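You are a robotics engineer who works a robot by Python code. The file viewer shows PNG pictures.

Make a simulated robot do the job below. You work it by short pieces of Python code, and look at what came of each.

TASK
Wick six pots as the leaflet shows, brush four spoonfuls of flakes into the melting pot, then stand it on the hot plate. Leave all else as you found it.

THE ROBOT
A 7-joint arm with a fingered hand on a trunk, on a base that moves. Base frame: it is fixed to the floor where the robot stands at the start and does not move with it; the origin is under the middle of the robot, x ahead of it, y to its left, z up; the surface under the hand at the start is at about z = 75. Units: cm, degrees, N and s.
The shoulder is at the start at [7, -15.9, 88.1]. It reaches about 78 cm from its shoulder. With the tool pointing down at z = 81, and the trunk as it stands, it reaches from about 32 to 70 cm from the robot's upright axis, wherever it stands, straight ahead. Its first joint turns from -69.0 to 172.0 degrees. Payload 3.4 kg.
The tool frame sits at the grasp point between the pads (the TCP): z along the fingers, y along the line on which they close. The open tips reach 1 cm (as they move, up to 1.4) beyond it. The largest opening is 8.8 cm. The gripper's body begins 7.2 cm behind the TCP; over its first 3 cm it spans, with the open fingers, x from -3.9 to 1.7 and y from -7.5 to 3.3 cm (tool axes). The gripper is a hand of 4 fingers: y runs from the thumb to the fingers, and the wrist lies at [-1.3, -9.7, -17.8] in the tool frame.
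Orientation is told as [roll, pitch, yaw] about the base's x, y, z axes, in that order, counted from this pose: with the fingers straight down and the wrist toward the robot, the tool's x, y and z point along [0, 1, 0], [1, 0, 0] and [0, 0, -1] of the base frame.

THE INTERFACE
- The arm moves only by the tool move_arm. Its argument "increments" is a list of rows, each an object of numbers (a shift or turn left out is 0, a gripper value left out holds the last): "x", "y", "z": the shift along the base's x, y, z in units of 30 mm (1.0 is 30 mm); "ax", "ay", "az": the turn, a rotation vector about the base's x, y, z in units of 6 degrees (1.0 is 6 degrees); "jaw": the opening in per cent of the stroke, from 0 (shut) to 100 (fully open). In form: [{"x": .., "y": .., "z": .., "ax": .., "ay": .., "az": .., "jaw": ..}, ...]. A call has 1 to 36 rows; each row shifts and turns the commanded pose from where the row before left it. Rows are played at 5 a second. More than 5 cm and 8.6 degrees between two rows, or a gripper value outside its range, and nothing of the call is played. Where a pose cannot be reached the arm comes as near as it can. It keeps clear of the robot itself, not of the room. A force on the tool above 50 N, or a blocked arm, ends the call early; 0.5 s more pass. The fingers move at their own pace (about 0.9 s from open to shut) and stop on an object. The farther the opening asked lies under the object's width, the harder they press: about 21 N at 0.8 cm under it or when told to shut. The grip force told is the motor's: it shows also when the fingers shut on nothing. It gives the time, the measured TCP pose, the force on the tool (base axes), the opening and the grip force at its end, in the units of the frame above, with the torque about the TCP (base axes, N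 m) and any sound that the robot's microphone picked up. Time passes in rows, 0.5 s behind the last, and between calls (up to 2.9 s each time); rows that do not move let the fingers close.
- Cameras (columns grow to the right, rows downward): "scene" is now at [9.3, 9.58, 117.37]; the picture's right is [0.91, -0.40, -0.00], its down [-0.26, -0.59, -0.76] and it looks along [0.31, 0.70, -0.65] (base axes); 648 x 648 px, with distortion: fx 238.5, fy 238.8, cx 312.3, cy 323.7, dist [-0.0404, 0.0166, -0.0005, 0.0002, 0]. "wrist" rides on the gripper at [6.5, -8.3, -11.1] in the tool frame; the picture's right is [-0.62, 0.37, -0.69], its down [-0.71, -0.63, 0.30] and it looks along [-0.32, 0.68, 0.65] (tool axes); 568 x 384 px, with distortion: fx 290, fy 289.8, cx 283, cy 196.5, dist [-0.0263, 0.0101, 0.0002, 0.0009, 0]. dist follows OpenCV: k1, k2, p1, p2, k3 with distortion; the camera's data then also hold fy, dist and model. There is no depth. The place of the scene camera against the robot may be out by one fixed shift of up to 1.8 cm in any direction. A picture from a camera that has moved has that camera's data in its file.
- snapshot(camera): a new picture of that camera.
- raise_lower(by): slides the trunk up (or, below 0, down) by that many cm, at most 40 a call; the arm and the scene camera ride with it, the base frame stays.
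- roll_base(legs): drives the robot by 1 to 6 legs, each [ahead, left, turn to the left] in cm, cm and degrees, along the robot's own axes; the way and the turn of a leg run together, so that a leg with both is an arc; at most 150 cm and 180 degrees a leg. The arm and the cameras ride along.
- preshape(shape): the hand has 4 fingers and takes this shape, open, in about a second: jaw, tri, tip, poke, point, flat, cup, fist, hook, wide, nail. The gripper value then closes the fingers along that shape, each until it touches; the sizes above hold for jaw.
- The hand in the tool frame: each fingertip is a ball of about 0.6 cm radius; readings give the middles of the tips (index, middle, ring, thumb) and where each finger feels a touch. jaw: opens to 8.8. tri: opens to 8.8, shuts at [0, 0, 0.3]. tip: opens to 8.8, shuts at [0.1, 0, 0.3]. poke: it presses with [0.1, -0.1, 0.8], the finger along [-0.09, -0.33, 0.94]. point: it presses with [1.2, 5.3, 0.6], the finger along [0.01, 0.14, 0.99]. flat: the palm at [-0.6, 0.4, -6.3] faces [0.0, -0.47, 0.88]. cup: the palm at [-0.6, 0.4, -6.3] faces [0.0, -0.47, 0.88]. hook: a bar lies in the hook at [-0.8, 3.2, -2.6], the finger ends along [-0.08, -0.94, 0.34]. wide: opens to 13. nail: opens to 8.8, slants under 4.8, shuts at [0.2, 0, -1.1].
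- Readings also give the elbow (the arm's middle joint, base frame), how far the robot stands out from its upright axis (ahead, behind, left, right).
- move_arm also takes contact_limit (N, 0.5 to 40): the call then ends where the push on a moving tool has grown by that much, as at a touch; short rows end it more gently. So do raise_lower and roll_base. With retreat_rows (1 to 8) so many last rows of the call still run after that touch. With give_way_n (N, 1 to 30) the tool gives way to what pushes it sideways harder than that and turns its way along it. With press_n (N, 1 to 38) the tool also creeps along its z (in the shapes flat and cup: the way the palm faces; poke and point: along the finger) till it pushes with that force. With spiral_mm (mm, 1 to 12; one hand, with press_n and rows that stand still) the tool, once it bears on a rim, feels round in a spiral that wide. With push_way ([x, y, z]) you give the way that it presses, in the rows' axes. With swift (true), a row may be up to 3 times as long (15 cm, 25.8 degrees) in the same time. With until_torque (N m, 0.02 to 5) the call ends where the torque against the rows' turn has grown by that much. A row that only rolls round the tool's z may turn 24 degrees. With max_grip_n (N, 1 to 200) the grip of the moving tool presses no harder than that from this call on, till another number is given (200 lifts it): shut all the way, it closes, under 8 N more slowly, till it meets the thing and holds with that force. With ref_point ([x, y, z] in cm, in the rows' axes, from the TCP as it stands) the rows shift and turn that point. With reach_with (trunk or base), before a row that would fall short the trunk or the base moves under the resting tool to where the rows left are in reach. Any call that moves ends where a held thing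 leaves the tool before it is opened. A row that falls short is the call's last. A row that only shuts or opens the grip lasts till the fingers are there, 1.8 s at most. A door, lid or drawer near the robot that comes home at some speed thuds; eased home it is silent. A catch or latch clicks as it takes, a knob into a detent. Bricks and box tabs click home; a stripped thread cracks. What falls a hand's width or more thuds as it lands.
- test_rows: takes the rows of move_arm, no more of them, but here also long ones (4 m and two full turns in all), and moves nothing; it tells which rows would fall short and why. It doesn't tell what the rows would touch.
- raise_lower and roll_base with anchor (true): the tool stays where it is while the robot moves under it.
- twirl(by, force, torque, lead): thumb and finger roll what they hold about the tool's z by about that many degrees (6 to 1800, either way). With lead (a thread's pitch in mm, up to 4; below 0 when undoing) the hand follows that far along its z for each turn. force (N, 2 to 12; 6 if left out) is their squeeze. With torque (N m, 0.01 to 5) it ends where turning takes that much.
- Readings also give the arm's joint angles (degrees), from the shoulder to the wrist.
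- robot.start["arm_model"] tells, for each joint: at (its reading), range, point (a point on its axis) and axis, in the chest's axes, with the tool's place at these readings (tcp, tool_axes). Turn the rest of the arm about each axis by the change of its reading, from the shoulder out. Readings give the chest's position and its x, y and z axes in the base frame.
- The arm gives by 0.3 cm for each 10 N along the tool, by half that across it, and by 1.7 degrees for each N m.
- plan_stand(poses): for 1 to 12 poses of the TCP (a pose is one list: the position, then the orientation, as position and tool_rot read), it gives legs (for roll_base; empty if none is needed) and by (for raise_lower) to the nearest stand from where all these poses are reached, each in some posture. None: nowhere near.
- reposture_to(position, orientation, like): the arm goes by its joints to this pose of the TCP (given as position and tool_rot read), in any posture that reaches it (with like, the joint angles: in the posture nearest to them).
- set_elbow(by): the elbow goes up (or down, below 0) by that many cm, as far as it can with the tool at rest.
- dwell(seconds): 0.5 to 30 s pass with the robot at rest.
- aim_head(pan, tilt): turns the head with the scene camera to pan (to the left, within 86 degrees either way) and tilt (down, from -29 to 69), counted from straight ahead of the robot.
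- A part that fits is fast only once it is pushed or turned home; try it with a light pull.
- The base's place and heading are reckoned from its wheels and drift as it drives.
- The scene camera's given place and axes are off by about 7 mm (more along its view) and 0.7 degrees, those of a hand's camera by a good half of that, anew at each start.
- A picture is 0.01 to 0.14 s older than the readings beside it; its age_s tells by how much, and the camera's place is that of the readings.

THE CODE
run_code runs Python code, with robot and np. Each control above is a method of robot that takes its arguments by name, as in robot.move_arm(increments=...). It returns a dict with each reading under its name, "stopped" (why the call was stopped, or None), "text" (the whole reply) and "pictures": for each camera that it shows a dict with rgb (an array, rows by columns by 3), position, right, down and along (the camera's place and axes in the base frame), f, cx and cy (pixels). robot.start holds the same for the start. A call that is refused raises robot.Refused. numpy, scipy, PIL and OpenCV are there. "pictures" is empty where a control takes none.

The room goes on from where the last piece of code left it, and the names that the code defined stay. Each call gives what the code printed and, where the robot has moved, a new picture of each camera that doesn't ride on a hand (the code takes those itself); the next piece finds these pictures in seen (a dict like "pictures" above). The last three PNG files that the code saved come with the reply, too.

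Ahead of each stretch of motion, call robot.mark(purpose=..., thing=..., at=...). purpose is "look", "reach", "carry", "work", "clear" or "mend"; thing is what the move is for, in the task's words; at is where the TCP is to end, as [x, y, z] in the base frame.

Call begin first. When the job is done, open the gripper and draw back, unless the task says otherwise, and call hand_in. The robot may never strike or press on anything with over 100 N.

Request:
begin()

```text
The code runs in /workdir/runs/start0.
t: 0.0
position: [52.36, 16.85, 100.36]
tool_rot: [0.0, 0.0, 0.0]
wrist_force: [-0.5, -0.4, 0.8]
torque: [-0.03, 0.02, 0.0]
gripper_width: 8.79
finger_force: 0.0
shape: jaw
fingertips: [[0.46, 4.97, 0.23], [-0.93, 4.99, 0.34], [-2.33, 5.0, -0.06], [-0.01, -4.94, 0.17]]
joint angles: [132.9, -15.9, 83.1, 35.7, 100.2, 89.7, -128.7]
elbow: [26.61, -5.61, 105.64]
trunk travel left (down, up): [-50.3, 33.7]
robot x, y, heading: [0.17, 0.02, -0.3]
stands out: [58.7, 25.9, 26.5, 26.4]
chest position: [0.05, -0.05, 88.16]
chest axes: [[1.0, 0.0, -0.0006], [0.0, 1.0, 0.0001], [0.0006, -0.0001, 1.0]]
head pan, tilt: [66.2, 40.3]
at 0 s; pictures: scene
```

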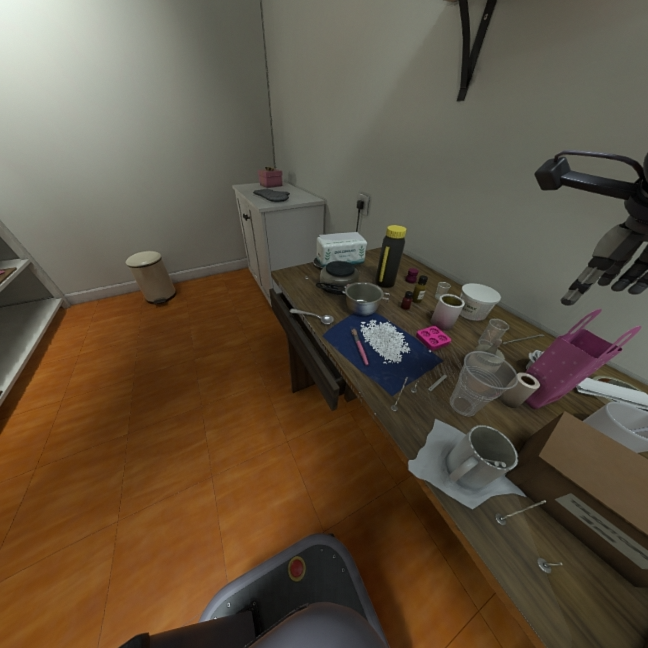

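```python
import numpy as np, cv2, json
from PIL import Image
print(robot.start.keys())
for k,v in robot.start.items():
    if k not in ('pictures',): print(k, v)
p=robot.start['pictures']['scene']
print({k:v for k,v in p.items() if k!='rgb'})
def save(p,name,crop=None,s=2):
    im=p['rgb'] if isinstance(p,dict) else p
    if crop is not None:
        x0,y0,x1,y1=crop; im=im[y0:y1,x0:x1]
    im=cv2.resize(np.ascontiguousarray(im),None,fx=s,fy=s,interpolation=cv2.INTER_CUBIC)
    Image.fromarray(im).save(name)
save(p,'a.png',(260,200,648,600),3)
print([m for m in dir(robot) if not m.startswith('_')])
```

```text
dict_keys(['stopped', 'text', 't', 'position', 'tool_rot', 'wrist_force', 'torque', 'gripper_width', 'finger_force', 'shape', 'fingertips', 'joint angles', 'elbow', 'trunk travel left (down, up)', 'robot x, y, heading', 'stands out', 'chest position', 'chest axes', 'head pan, tilt', 'pictures', 'arm_model'])
stopped None
text t: 0.0
position: [52.36, 16.85, 100.36]
tool_rot: [0.0, 0.0, 0.0]
wrist_force: [-0.5, -0.4, 0.8]
torque: [-0.03, 0.02, 0.0]
gripper_width: 8.79
finger_force: 0.0
shape: jaw
fingertips: [[0.46, 4.97, 0.23], [-0.93, 4.99, 0.34], [-2.33, 5.0, -0.06], [-0.01, -4.94, 0.17]]
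joint angles: [132.9, -15.9, 83.1, 35.7, 100.2, 89.7, -128.7]
elbow: [26.61, -5.61, 105.64]
trunk travel left (down, up): [-50.3, 33.7]
robot x, y, heading: [0.17, 0.02, -0.3]
stands out: [58.7, 25.9, 26.5, 26.4]
chest position: [0.05, -0.05, 88.16]
chest axes: [[1.0, 0.0, -0.0006], [0.0, 1.0, 0.0001], [0.0006, -0.0001, 1.0]]
head pan, tilt: [66.2, 40.3]
t 0.0
position [52.36, 16.85, 100.36]
tool_rot [0.0, 0.0, 0.0]
wrist_force [-0.5, -0.4, 0.8]
torque [-0.03, 0.02, 0.0]
gripper_width 8.79
finger_force 0.0
shape jaw
fingertips [[0.46, 4.97, 0.23], [-0.93, 4.99, 0.34], [-2.33, 5.0, -0.06], [-0.01, -4.94, 0.17]]
joint angles [132.9, -15.9, 83.1, 35.7, 100.2, 89.7, -128.7]
elbow [26.61, -5.61, 105.64]
trunk travel left (down, up) [-50.3, 33.7]
robot x, y, heading [0.17, 0.02, -0.3]
stands out [58.7, 25.9, 26.5, 26.4]
chest position [0.05, -0.05, 88.16]
chest axes [[1.0, 0.0, -0.0006], [0.0, 1.0, 0.0001], [0.0006, -0.0001, 1.0]]
head pan, tilt [66.2, 40.3]
arm_model {'at': [132.89, -15.92, 83.09, 35.67, 100.22, 89.68, -128.75], 'range': [[-66.0, 170.0], [-23.0, 147.0], [-147.0, 147.0], [2.0, 144.0], [-164.0, 164.0], [-115.0, 115.0], [-172.0, 172.0]], 'point': [[6.94, -9.21, 0.03], [6.94, -15.87, 0.03], [12.85, -13.57, 5.53], [26.3, -5.47, 17.57], [32.46, 0.06, 22.78], [42.46, 15.56, 30.19], [45.78, 15.55, 25.79]], 'axis': [[0.0, -1.0, 0.0001], [0.6811, 0.0, -0.7322], [0.7041, 0.2744, 0.655], [-0.7003, 0.1157, 0.7044], [0.5035, 0.7796, 0.3725], [-0.6223, 0.6263, -0.4696], [0.6022, -0.0002, -0.7984]], 'slides': [False, False, False, False, False, False, False], 'tcp': [52.16, 16.81, 12.41], 'tool_axes': [[0.0005, 1.0, 0.0001], [1.0, -0.0005, 0.0005], [0.0005, 0.0001, -1.0]]}
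{'position': array([  9.3 ,   9.58, 117.37]), 'right': array([ 9.148e-01, -4.039e-01, -6.000e-04]), 'down': array([-0.2617, -0.5917, -0.7625]), 'along': array([ 0.3076,  0.6977, -0.647 ]), 'f': 238.5, 'cx': 312.3, 'cy': 323.7, 'fy': 238.8, 'dist': array([-0.0404,  0.0166, -0.0005,  0.0002,  0.    ]), 'model': 'radial', 'age_s': 0.068}
['Refused', 'start']
at 0 s; pictures: a.png
```

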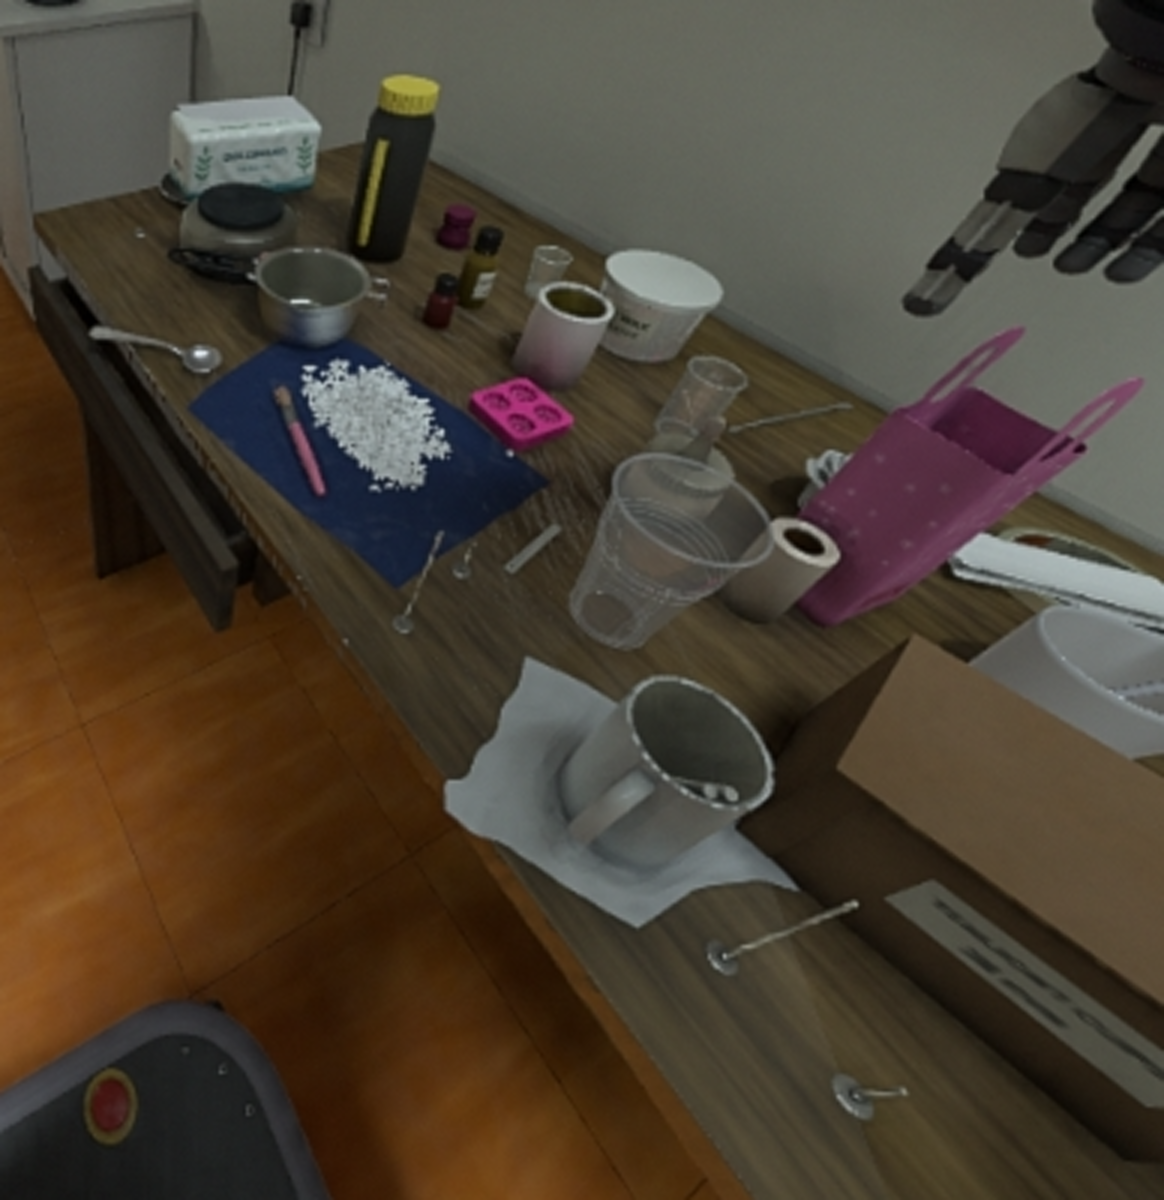

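```python
robot.mark(purpose="look", thing="pots, wicks and leaflet", at=[52.4,16.9,100.4])
P={}
P['s0']=robot.start['pictures']['scene']
r=robot.aim_head(pan=0,tilt=45)
print(r['text'])
P['s1']=r['pictures']['scene'] if r['pictures'] else robot.snapshot(camera='scene')['pictures']['scene']
w=robot.snapshot(camera='wrist')
print(w.keys())
P['w0']=w['pictures']['wrist']
save(P['s1'],'a.png',None,2)
save(P['w0'],'b.png',None,2)
print({k:v for k,v in P['w0'].items() if k!='rgb'})
print({k:v for k,v in P['s1'].items() if k!='rgb'})
```

```text
t: 1.8
position: [52.33, 16.88, 100.4]
tool_rot: [0.0, 0.1, 0.0]
wrist_force: [0.7, -0.5, 0.0]
torque: [0.01, 0.01, 0.0]
gripper_width: 8.79
finger_force: 0.0
shape: jaw
fingertips: [[0.46, 4.97, 0.23], [-0.93, 4.99, 0.34], [-2.33, 5.0, -0.06], [-0.01, -4.94, 0.17]]
joint angles: [132.9, -16.1, 83.1, 35.4, 100.3, 89.8, -128.9]
elbow: [26.41, -5.37, 105.59]
trunk travel left (down, up): [-50.3, 33.7]
robot x, y, heading: [0.17, 0.02, -0.3]
stands out: [58.7, 25.9, 26.5, 26.4]
chest position: [0.05, -0.05, 88.16]
chest axes: [[1.0, 0.0, -0.0007], [0.0, 1.0, 0.0001], [0.0007, -0.0001, 1.0]]
head pan, tilt: [0.0, 45.1]
dict_keys(['stopped', 'text', 'taken', 'pictures'])
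{'position': array([ 43.89,  23.23, 111.45]), 'right': array([ 0.3702, -0.6198,  0.692 ]), 'down': array([-0.6316, -0.7141, -0.3017]), 'along': array([ 0.6811, -0.3253, -0.6559]), 'f': 290.0, 'cx': 283.0, 'cy': 196.5, 'fy': 289.8, 'dist': array([-0.0263,  0.0101,  0.0002,  0.0009,  0.    ]), 'model': 'radial', 'age_s': 0.086}
{'position': array([ 1.5050e+01, -2.0000e-02,  1.1651e+02]), 'right': array([-4.e-04, -1.e+00, -1.e-04]), 'down': array([-7.086e-01,  4.000e-04, -7.056e-01]), 'along': array([ 7.056e-01, -2.000e-04, -7.086e-01]), 'f': 238.5, 'cx': 312.3, 'cy': 323.7, 'fy': 238.8, 'dist': array([-0.0404,  0.0166, -0.0005,  0.0002,  0.    ]), 'model': 'radial', 'age_s': 0.077}
at 2 s; pictures: scene, a.png, b.png
```

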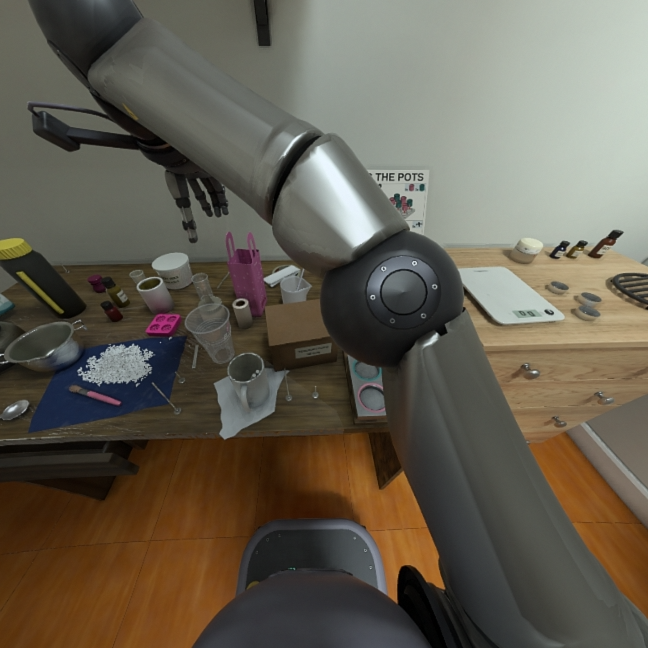

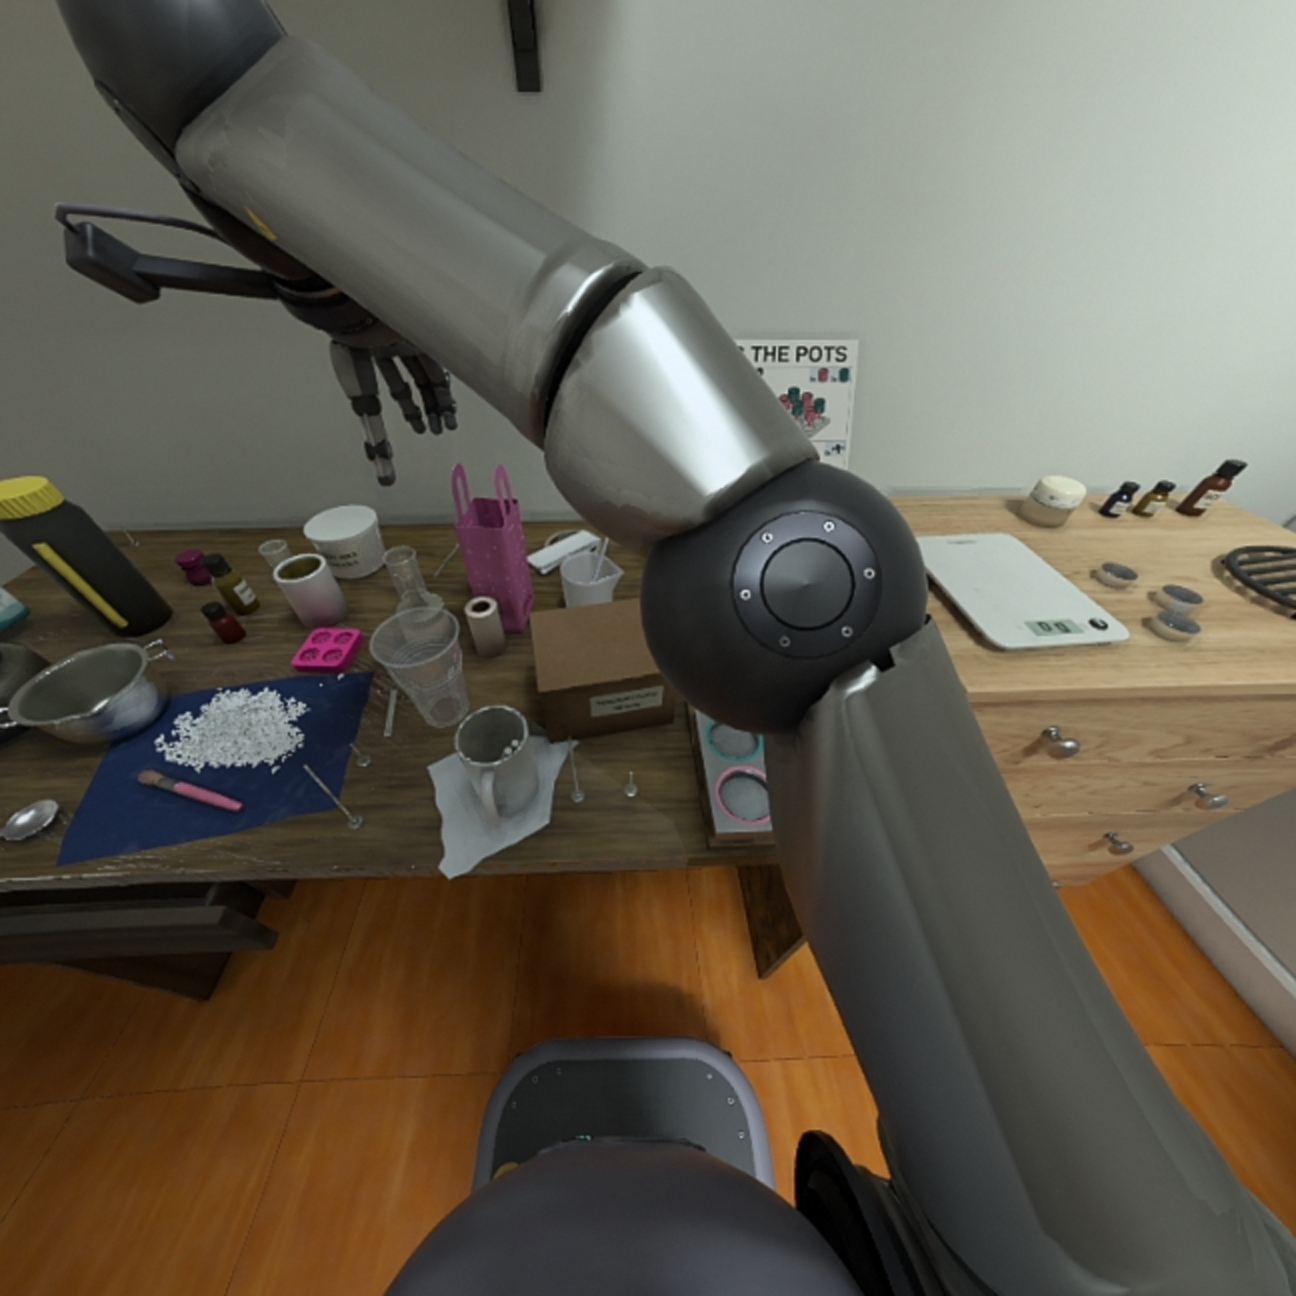

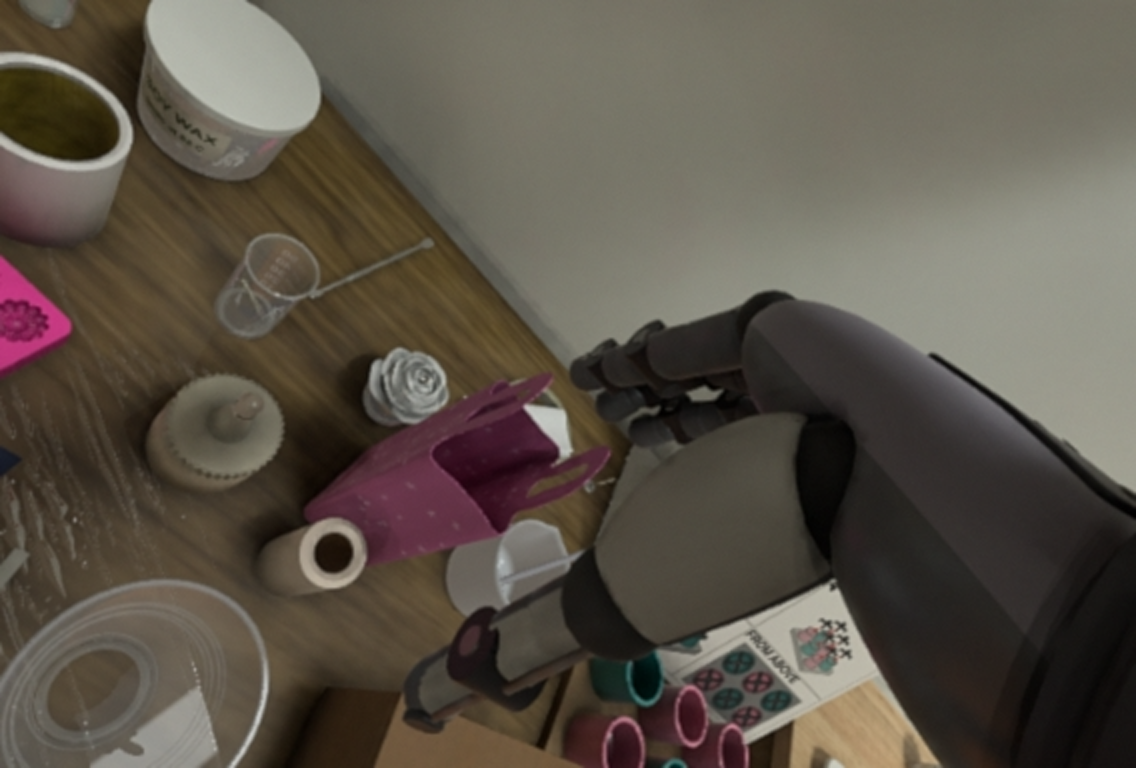

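```python
from scipy.spatial.transform import Rotation as Rot
from scipy.optimize import least_squares
np.set_printoptions(precision=2,suppress=True,linewidth=160)
def Kof(p): return np.array([[p['f'],0,p['cx']],[0,p.get('fy',p['f']),p['cy']],[0,0,1.]])
def Rc(p): return np.array([p['right'],p['down'],p['along']],float)
def ray(p,u,v):
    n=cv2.undistortPointsIter(np.array([[[u,v]]],float),Kof(p),np.array(p['dist'],float),None,None,(3,50,1e-9))[0,0]
    d=Rc(p).T@np.array([n[0],n[1],1.]); return np.array(p['position'],float),d/np.linalg.norm(d)
def onz(p,u,v,z):
    o,d=ray(p,u,v); return o+d*(z-o[2])/d[2]
def proj(p,X):
    X=np.atleast_2d(np.array(X,float)); c=(X-p['position'])@Rc(p).T
    uv,_=cv2.projectPoints(c,np.zeros(3),np.zeros(3),Kof(p),np.array(p['dist'],float)); return uv[:,0,:]
def tri(obs):
    A=np.zeros((3,3));b=np.zeros(3)
    for p,u,v in obs:
        o,d=ray(p,u,v);M=np.eye(3)-np.outer(d,d);A+=M;b+=M@o
    X=np.linalg.solve(A,b)
    return X,[np.round(proj(p,X)[0]-[u,v],1) for p,u,v in obs]
R0=np.array([[0,1,0],[1,0,0],[0,0,-1.]]).T
def Rof(rpy): return Rot.from_euler('xyz',rpy,degrees=True).as_matrix()@R0
def rpyof(R): return Rot.from_matrix(R@R0.T).as_euler('xyz',degrees=True)
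def crop(p,name,box,s=4,grid=20,pts=None,gamma=1.0):
    x0,y0,x1,y1=box
    im=p['rgb'] if isinstance(p,dict) else p
    x0=max(0,x0);y0=max(0,y0);x1=min(im.shape[1],x1);y1=min(im.shape[0],y1)
    im=np.ascontiguousarray(im[y0:y1,x0:x1])
    if gamma!=1: im=(255*(im/255.)**gamma).astype(np.uint8)
    im=cv2.resize(im,None,fx=s,fy=s,interpolation=cv2.INTER_CUBIC)
    if grid:
        for x in range(-(-x0//grid)*grid,x1,grid):
            X=int((x-x0+.5)*s); cv2.line(im,(X,0),(X,8),(255,255,0),1); cv2.putText(im,str(x),(X-12,20),0,.38,(255,255,0),1)
        for y in range(-(-y0//grid)*grid,y1,grid):
            Y=int((y-y0+.5)*s); cv2.line(im,(0,Y),(8,Y),(255,255,0),1); cv2.putText(im,str(y),(10,Y+4),0,.38,(255,255,0),1)
    if pts is not None:
        for u,v in pts:
            cv2.circle(im,(int((u-x0+.5)*s),int((v-y0+.5)*s)),2,(0,255,0),-1)
    Image.fromarray(im).save(name)
    return im
s1=P['s1']
for n,(u,v) in dict(edgeL=(0,440),edgeM=(300,434),trayFL=(356,420),pink=(371,397),teal=(366,369),wallb=(130,264),wick1=(289,399),wick2=(315,395),mug=(250,400),brush=(97,396),flakes=(115,366),pot=(45,360),spoon=(15,410)).items():
    print(n,onz(s1,u,v,75))
am=robot.start['arm_model']
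def fk(q,full=False):
    T=np.eye(4);pts=[];axs=[]
    for i in range(7):
        a=np.array(am['axis'][i]);a=a/np.linalg.norm(a);pt=np.array(am['point'][i])
        pts.append(T[:3,:3]@pt+T[:3,3]);axs.append(T[:3,:3]@a)
        R=Rot.from_rotvec(a*np.radians(q[i]-am['at'][i])).as_matrix()
        M=np.eye(4);M[:3,:3]=R;M[:3,3]=pt-R@pt
        T=T@M
    p=T[:3,:3]@np.array(am['tcp'])+T[:3,3];R=T[:3,:3]@np.array(am['tool_axes']).T
    return (p,R,np.array(pts),np.array(axs)) if full else (p,R)
print(fk(r['joint angles'],True))
```

```text
edgeL [28.98 52.15 75.  ]
edgeM [30.07  2.06 75.  ]
trayFL [32.46 -7.72 75.  ]
pink [ 36.85 -11.12  75.  ]
teal [ 43.15 -11.15  75.  ]
wallb [84.63 61.17 75.  ]
wick1 [36.48  4.35 75.  ]
wick2 [37.3  -0.54 75.  ]
mug [36.24 11.65 75.  ]
brush [36.79 41.37 75.  ]
flakes [43.7  41.93 75.  ]
pot [45.21 58.24 75.  ]
spoon [34.06 54.49 75.  ]
(array([52.11, 16.85, 12.41]), array([[-0.,  1., -0.],
       [ 1.,  0., -0.],
       [-0., -0., -1.]]), array([[  6.94,  -9.21,   0.03],
       [  6.94, -15.87,   0.03],
       [ 12.84, -13.54,   5.53],
       [ 26.27,  -5.39,  17.55],
       [ 32.43,   0.13,  22.77],
       [ 42.44,  15.61,  30.21],
       [ 45.76,  15.6 ,  25.8 ]]), array([[ 0.  , -1.  ,  0.  ],
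       [ 0.68,  0.  , -0.73],
       [ 0.7 ,  0.28,  0.65],
       [-0.7 ,  0.12,  0.7 ],
       [ 0.5 ,  0.78,  0.37],
       [-0.62,  0.63, -0.47],
       [ 0.6 , -0.  , -0.8 ]]))
at 2 s; pictures: none, as the robot has not moved
```

```python
from scipy.spatial.transform import Slerp
S={'r':r}
LOG=[]
def upd(r,show=True):
    S['r']=r; LOG.append({k:v for k,v in r.items() if k not in('pictures',)})
    if show:
        keys=['t','position','tool_rot','wrist_force','torque','gripper_width','finger_force']
        print('stopped:',r['stopped'],'|',' '.join(f"{k}={r.get(k)}" for k in keys))
        known=('t:','position','tool_rot','wrist_force','torque:','gripper_width','finger_force','shape','fingertips','trunk travel','stands out','chest','head pan','robot x')
        for l in r['text'].split('\n'):
            if not l.startswith(known): print('   ',l)
    return r
def cur(): return np.array(S['r']['position'],float),Rof(S['r']['tool_rot'])
def mkrows(wps,step=4.0,astep=7.0,start=None):
    # wps: list of dict(p=,R=,jaw=,step=,n=)
    p,R=cur() if start is None else start
    rows=[]
    for w in wps:
        p1=np.array(w.get('p',p),float); R1=w.get('R',R)
        if np.shape(R1)==(3,): R1=Rof(R1)
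        rv=Rot.from_matrix(R1@R.T).as_rotvec(degrees=True)
        n=max(1,int(np.ceil(np.linalg.norm(p1-p)/w.get('step',step))),int(np.ceil(np.linalg.norm(rv)/w.get('astep',astep))),w.get('n',1))
        for i in range(n):
            d=(p1-p)/n/3; a=rv/n/6
            row=dict(x=float(d[0]),y=float(d[1]),z=float(d[2]),ax=float(a[0]),ay=float(a[1]),az=float(a[2]))
            if 'jaw' in w: row['jaw']=float(w['jaw'])
            rows.append(row)
        p,R=p1,R1
    return rows
def go(wps,step=4.0,astep=7.0,start=None,show=True,**kw):
    rows=mkrows(wps,step,astep,start)
    assert len(rows)<=36,len(rows)
    return upd(robot.move_arm(increments=rows,**kw),show)
def test(wps,step=4.0,astep=7.0,start=None):
    rows=mkrows(wps,step,astep,start)
    t=robot.test_rows(increments=rows); print(len(rows),t['text']); return t
def snap(c): return robot.snapshot(camera=c)['pictures'][c]
def onx(p,u,v,x):
    o,d=ray(p,u,v); return o+d*(x-o[0])/d[0]
print(onx(s1,429,170,82),onx(s1,424,232,80))
t=test([dict(p=[52,-24,102],R=[0,0,0])])
print(t.keys())
```

```text
[ 82.   -28.58 102.43] [ 80.   -31.44  87.74]
11 every row is in reach
fingertips at the last pose, as now bent (base frame): [[56.8, -23.6, 101.9], [56.9, -25.0, 101.8], [56.9, -26.4, 102.1], [46.9, -24.1, 102.0]]
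dict_keys(['stopped', 'text', 'every row is in reach', 'fingertips at the last pose, as now bent (base frame)', 'pictures'])
at 2 s; pictures: scene
```

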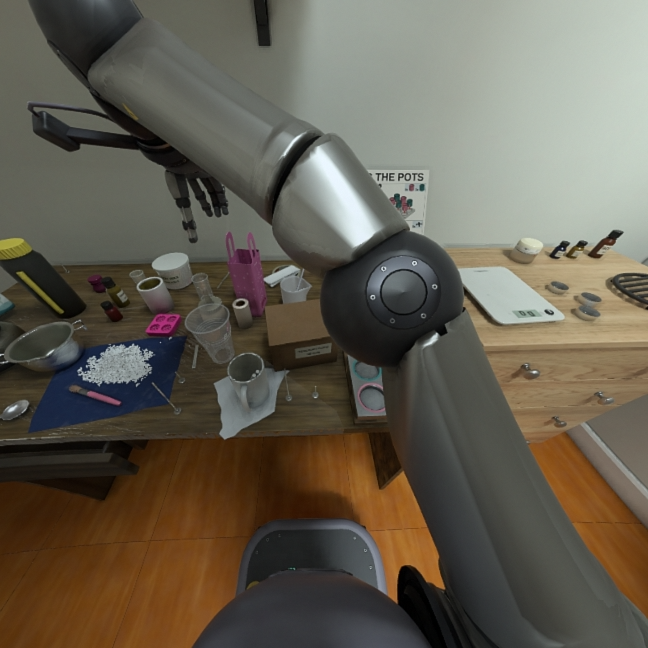

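```python
robot.mark(purpose="look", thing="leaflet and pots", at=[55,-27,102])
r=go([dict(p=[55,-27,102],R=[0,0,0])])
P['w1']=snap('wrist');P['s2']=snap('scene')
save(P['w1'],'a.png',None,2.5)
crop(P['s2'],'b.png',(260,150,520,450),4)
```

```text
stopped: None | t=5.2 position=[54.8, -26.99, 102.19] tool_rot=[0.1, 0.1, 0.0] wrist_force=[0.0, 0.0, 0.0] torque=[-0.02, 0.02, -0.01] gripper_width=8.76 finger_force=0.1
    joint angles: [136.0, 46.9, 79.3, 65.3, 97.2, 88.9, -162.2]
    elbow: [21.93, -34.45, 103.02]
    joints allow a turn about the tool's z of: [90.0, -10.0]
at 5 s; pictures: scene, a.png, b.png
```

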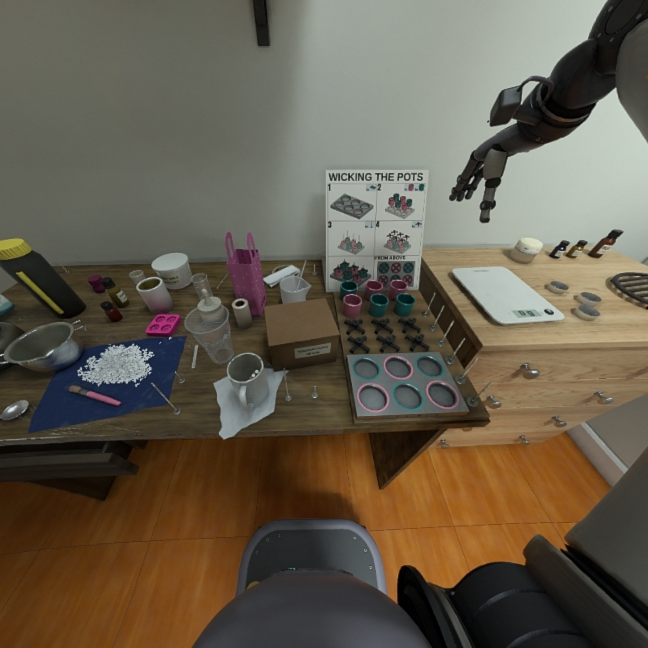

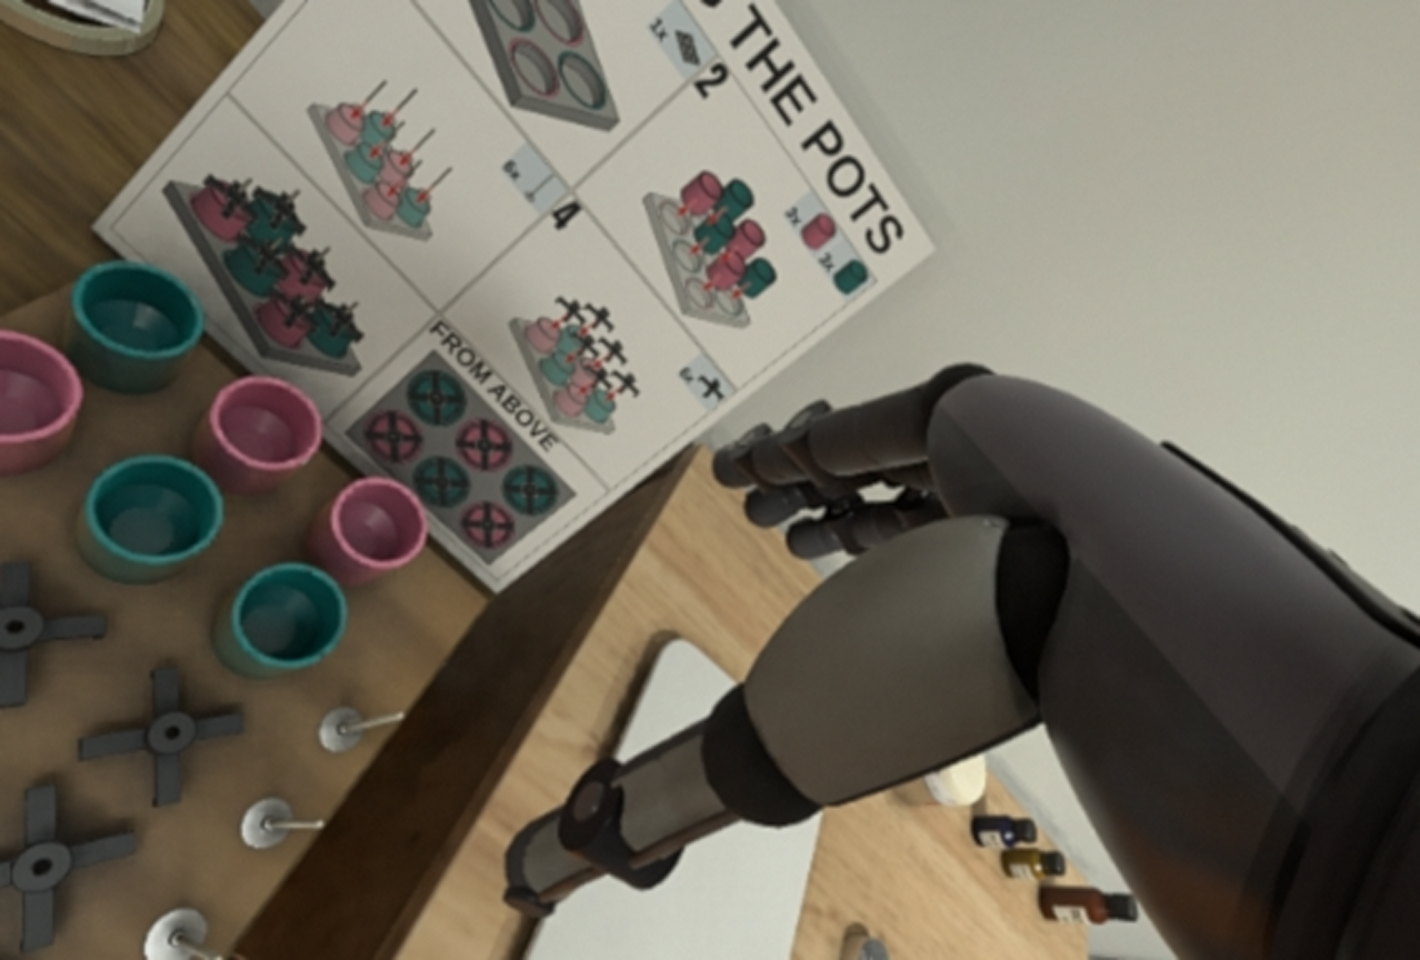

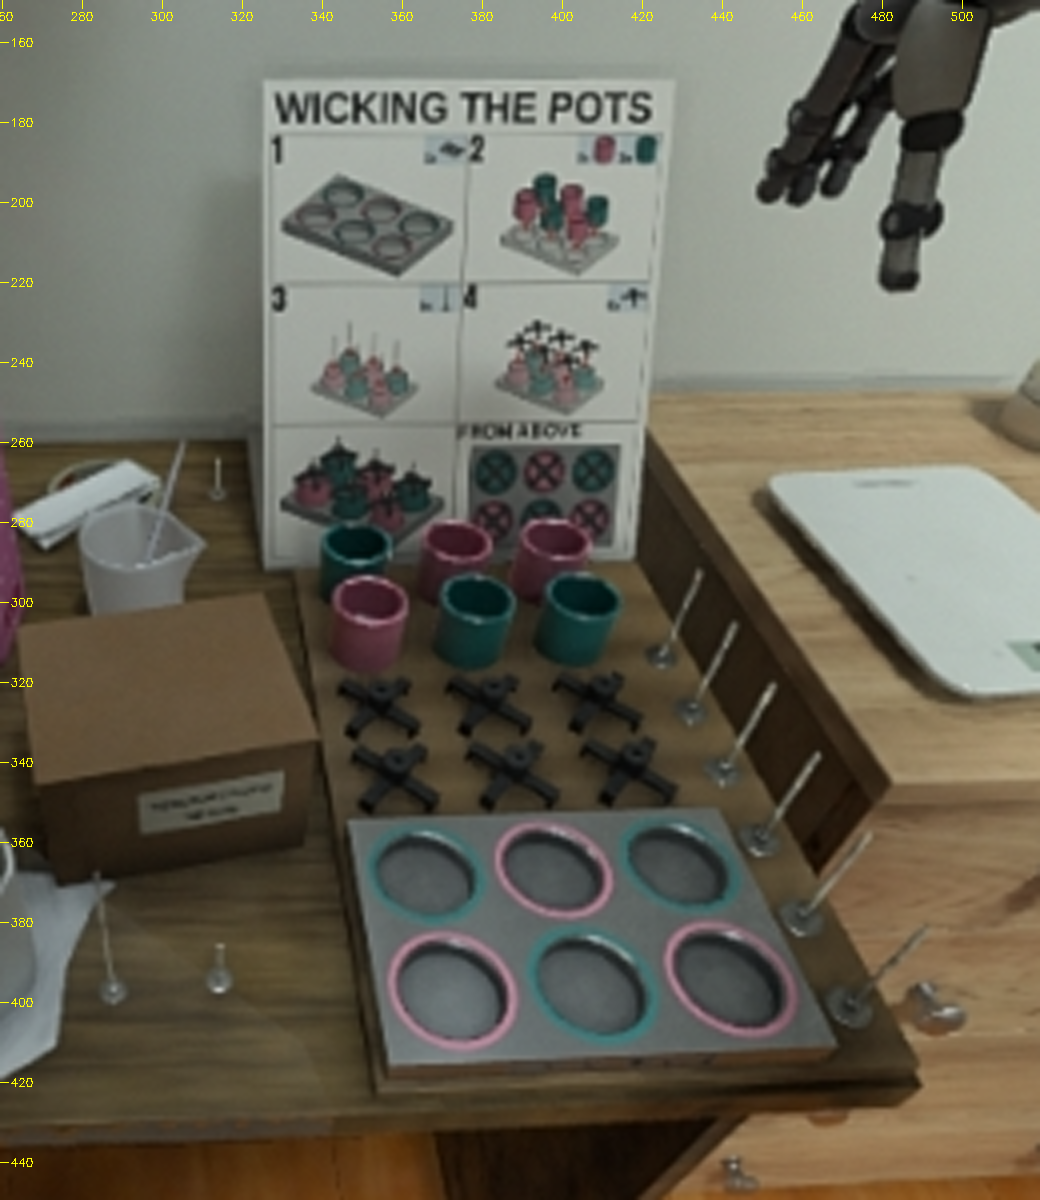

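```python
def snapavg(c,n=6):
    ps=[snap(c) for _ in range(n)]
    p=dict(ps[-1]); p['rgb']=np.clip(np.mean([q['rgb'].astype(float) for q in ps],0)+.5,0,255).astype(np.uint8)
    return p
a=snap('wrist');b=snap('wrist');print(np.abs(a['rgb'].astype(int)-b['rgb']).mean())
P['w1']=snapavg('wrist');P['s2']=snapavg('scene')
w1=P['w1'];s2=P['s2']
# leaflet corners
TR=tri([(s2,428.2,169.2),(w1,373.5,98.5)]);BL=tri([(s2,325.5,291),(w1,37,91)]);BR=tri([(s2,418.5,288.5),(w1,198.5,237)])
print(TR,BL,BR)
def rect(p,o,ex,ey,W,H,s,name=None,gamma=1):
    us,vs=np.meshgrid(np.arange(int(W*s))/s,np.arange(int(H*s))/s)
    X=np.array(o)+us[...,None]*np.array(ex)+vs[...,None]*np.array(ey)
    uv=proj(p,X.reshape(-1,3)).reshape(us.shape+(2,)).astype(np.float32)
    im=cv2.remap(p['rgb'],uv[...,0],uv[...,1],cv2.INTER_CUBIC)
    if gamma!=1: im=(255*(im/255.)**gamma).astype(np.uint8)
    if name: Image.fromarray(im).save(name)
    return im
ex=BR[0]-BL[0];W=np.linalg.norm(ex);ex/=W;ey=BR[0]-TR[0];H=np.linalg.norm(ey);ey/=H
print(W,H)
im=rect(w1,TR[0]-ex*W,ex,ey,W,H,45,'a.png')
```

```text
15.6214895711072
(array([ 85.18, -30.48, 101.2 ]), [array([1.6, 3.2]), array([ 2.7, -6.9])]) (array([66.42, -4.37, 76.53]), [array([2.4, 2.4]), array([-1. , -8.6])]) (array([ 65.87, -29.27,  78.25]), [array([3.2, 1.1]), array([-2. , -6.1])])
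24.965928798635005 30.015013610893476
at 5 s; pictures: a.png
```

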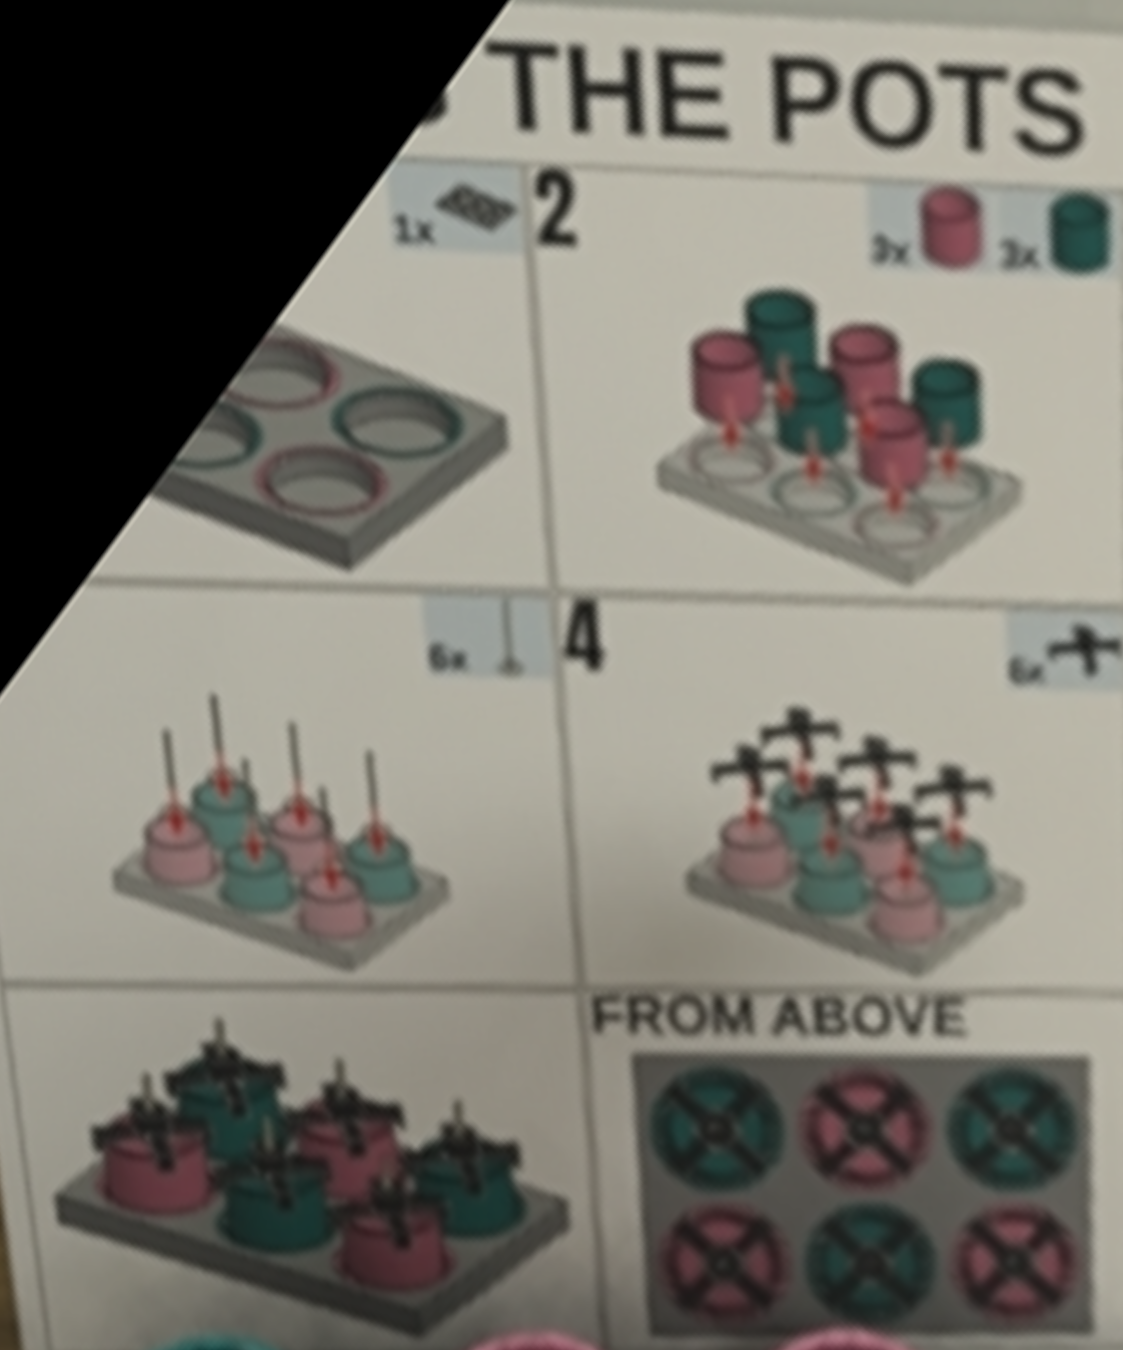

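```python
def tips(r):
    p=np.array(r['position']);R=Rof(r['tool_rot']);return p+np.array(r['fingertips'])@R.T
RD={'s0':robot.start,'s1':None,'s2':S['r'],'w1':S['r']}
RD['s1']=dict(position=[52.33,16.88,100.4],tool_rot=[0,.1,0],fingertips=robot.start['fingertips']);RD['w0']=RD['s1']
ims=[]
for k,box in (('s0',(548,230,648,330)),('s1',(155,160,255,260)),('s2',(425,140,525,240))):
    uv=proj(P[k],tips(RD[k]));print(k,uv)
    ims.append(crop(P[k],'t.png',box,5,20,uv,.7))
Image.fromarray(np.hstack(ims)).save('a.png')
uv=proj(w1,tips(RD['w1']));print(uv)
crop(w1,'b.png',(180,140,400,384),5,20,uv,.6)
crop(w1,'c.png',(0,70,220,384),4,20,None,.8);
```

```text
s0 [[617.1  293.62]
 [631.4  299.59]
 [651.32 302.63]
 [578.89 313.75]]
s1 [[213.45 218.86]
 [221.49 219.36]
 [228.85 216.95]
 [196.37 245.16]]
s2 [[459.67 203.52]
 [466.99 204.22]
 [475.7  201.92]
 [492.36 226.28]]
[[295.72 185.93]
 [307.49 201.77]
 [324.63 214.94]
 [221.54 341.22]]
at 5 s; pictures: a.png, b.png, c.png
```

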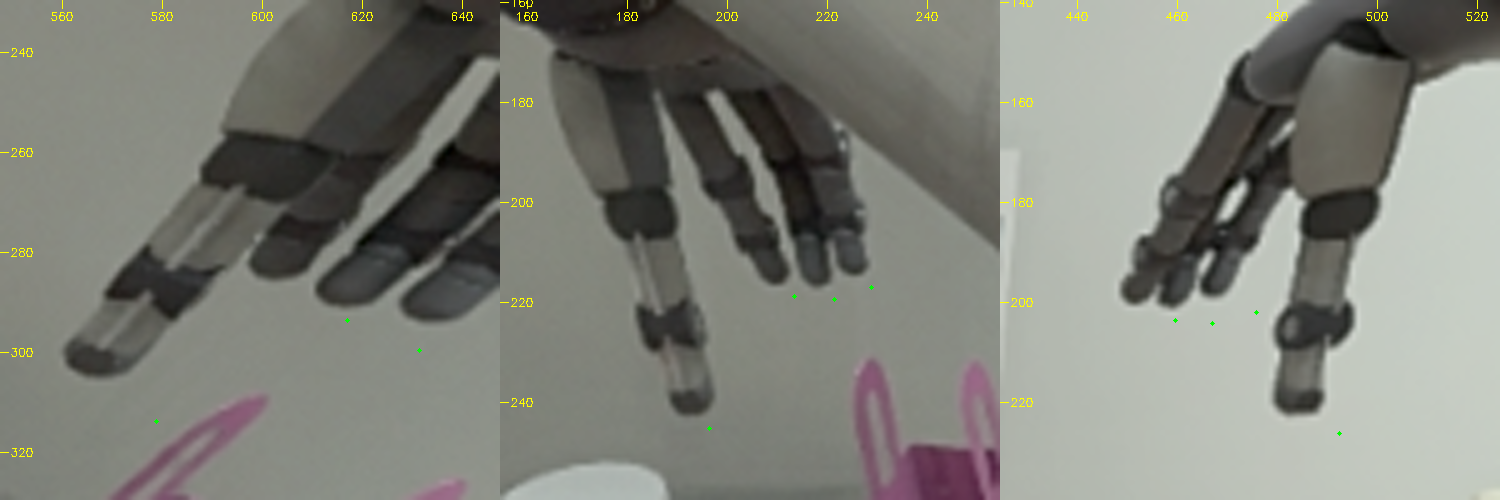

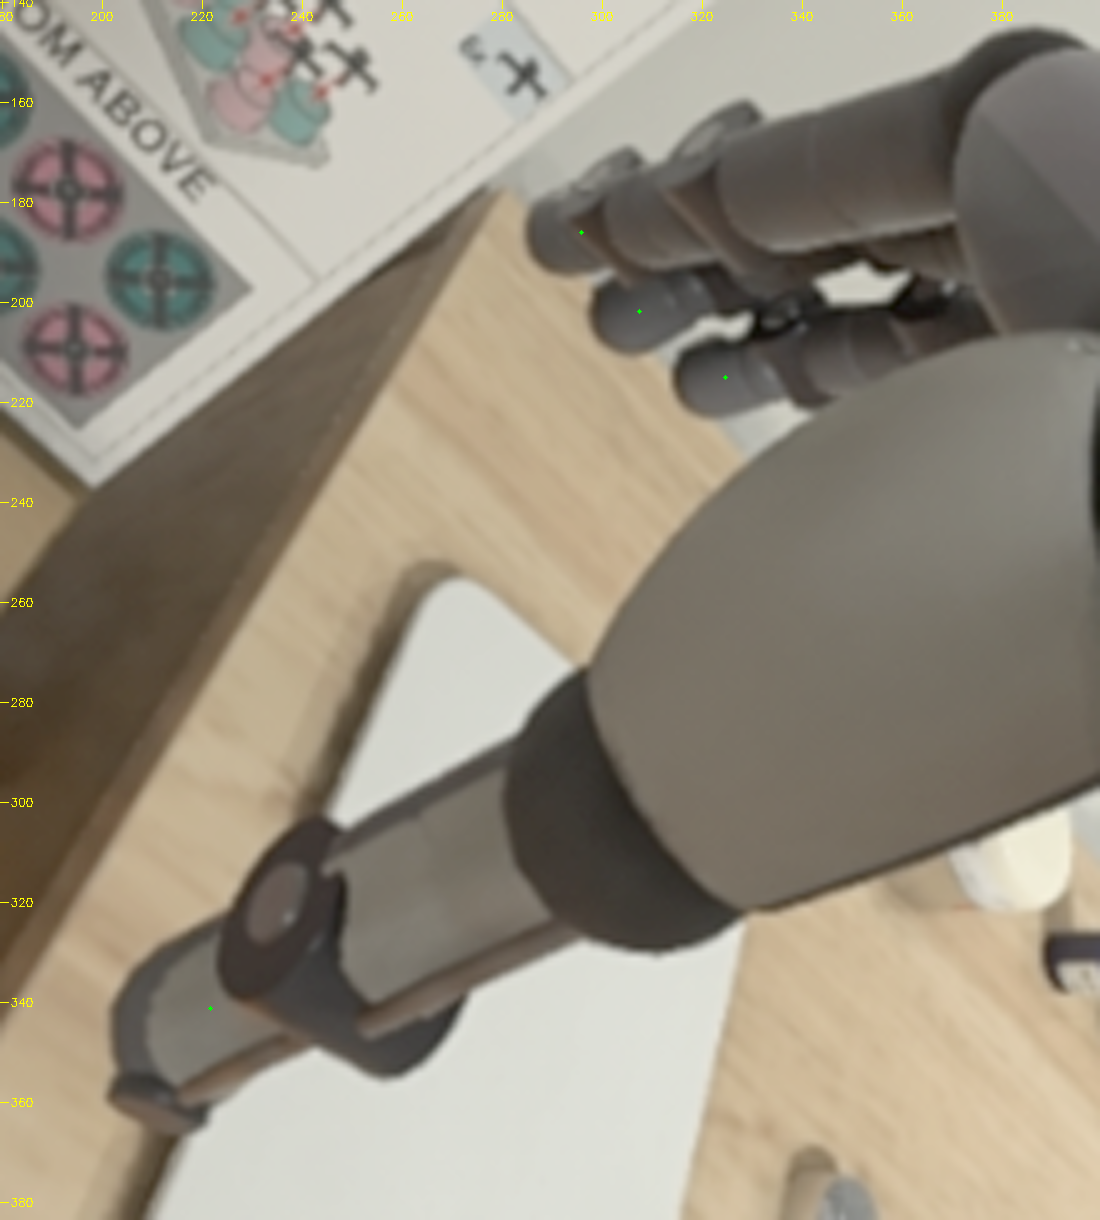

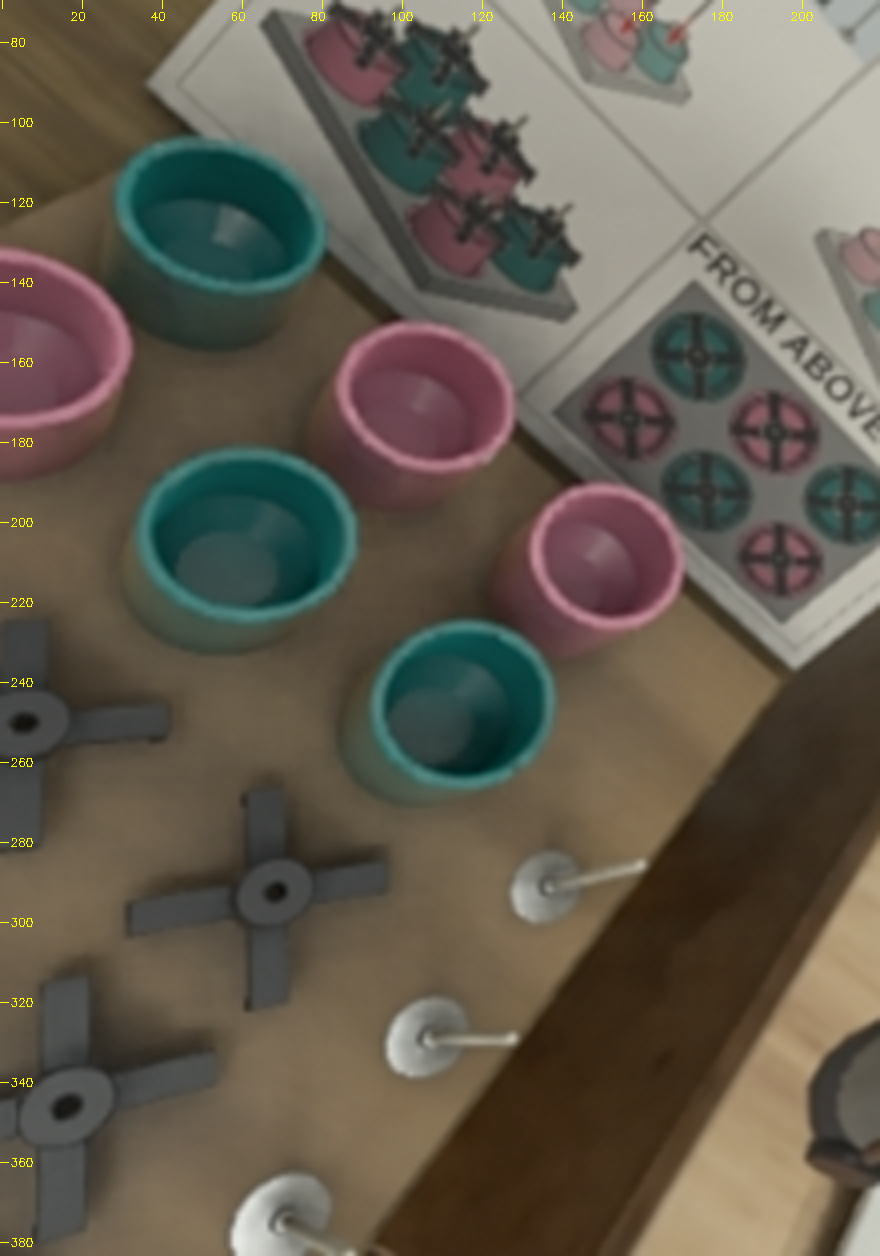

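```python
crop(s2,'a.png',(330,260,470,360),9,10,None,.7)
crop(s2,'b.png',(340,340,500,430),8,10,None,.7)
crop(s2,'c.png',(130,225,330,425),6,10,None,.7);
```

```text
at 5 s; pictures: a.png, b.png, c.png
```

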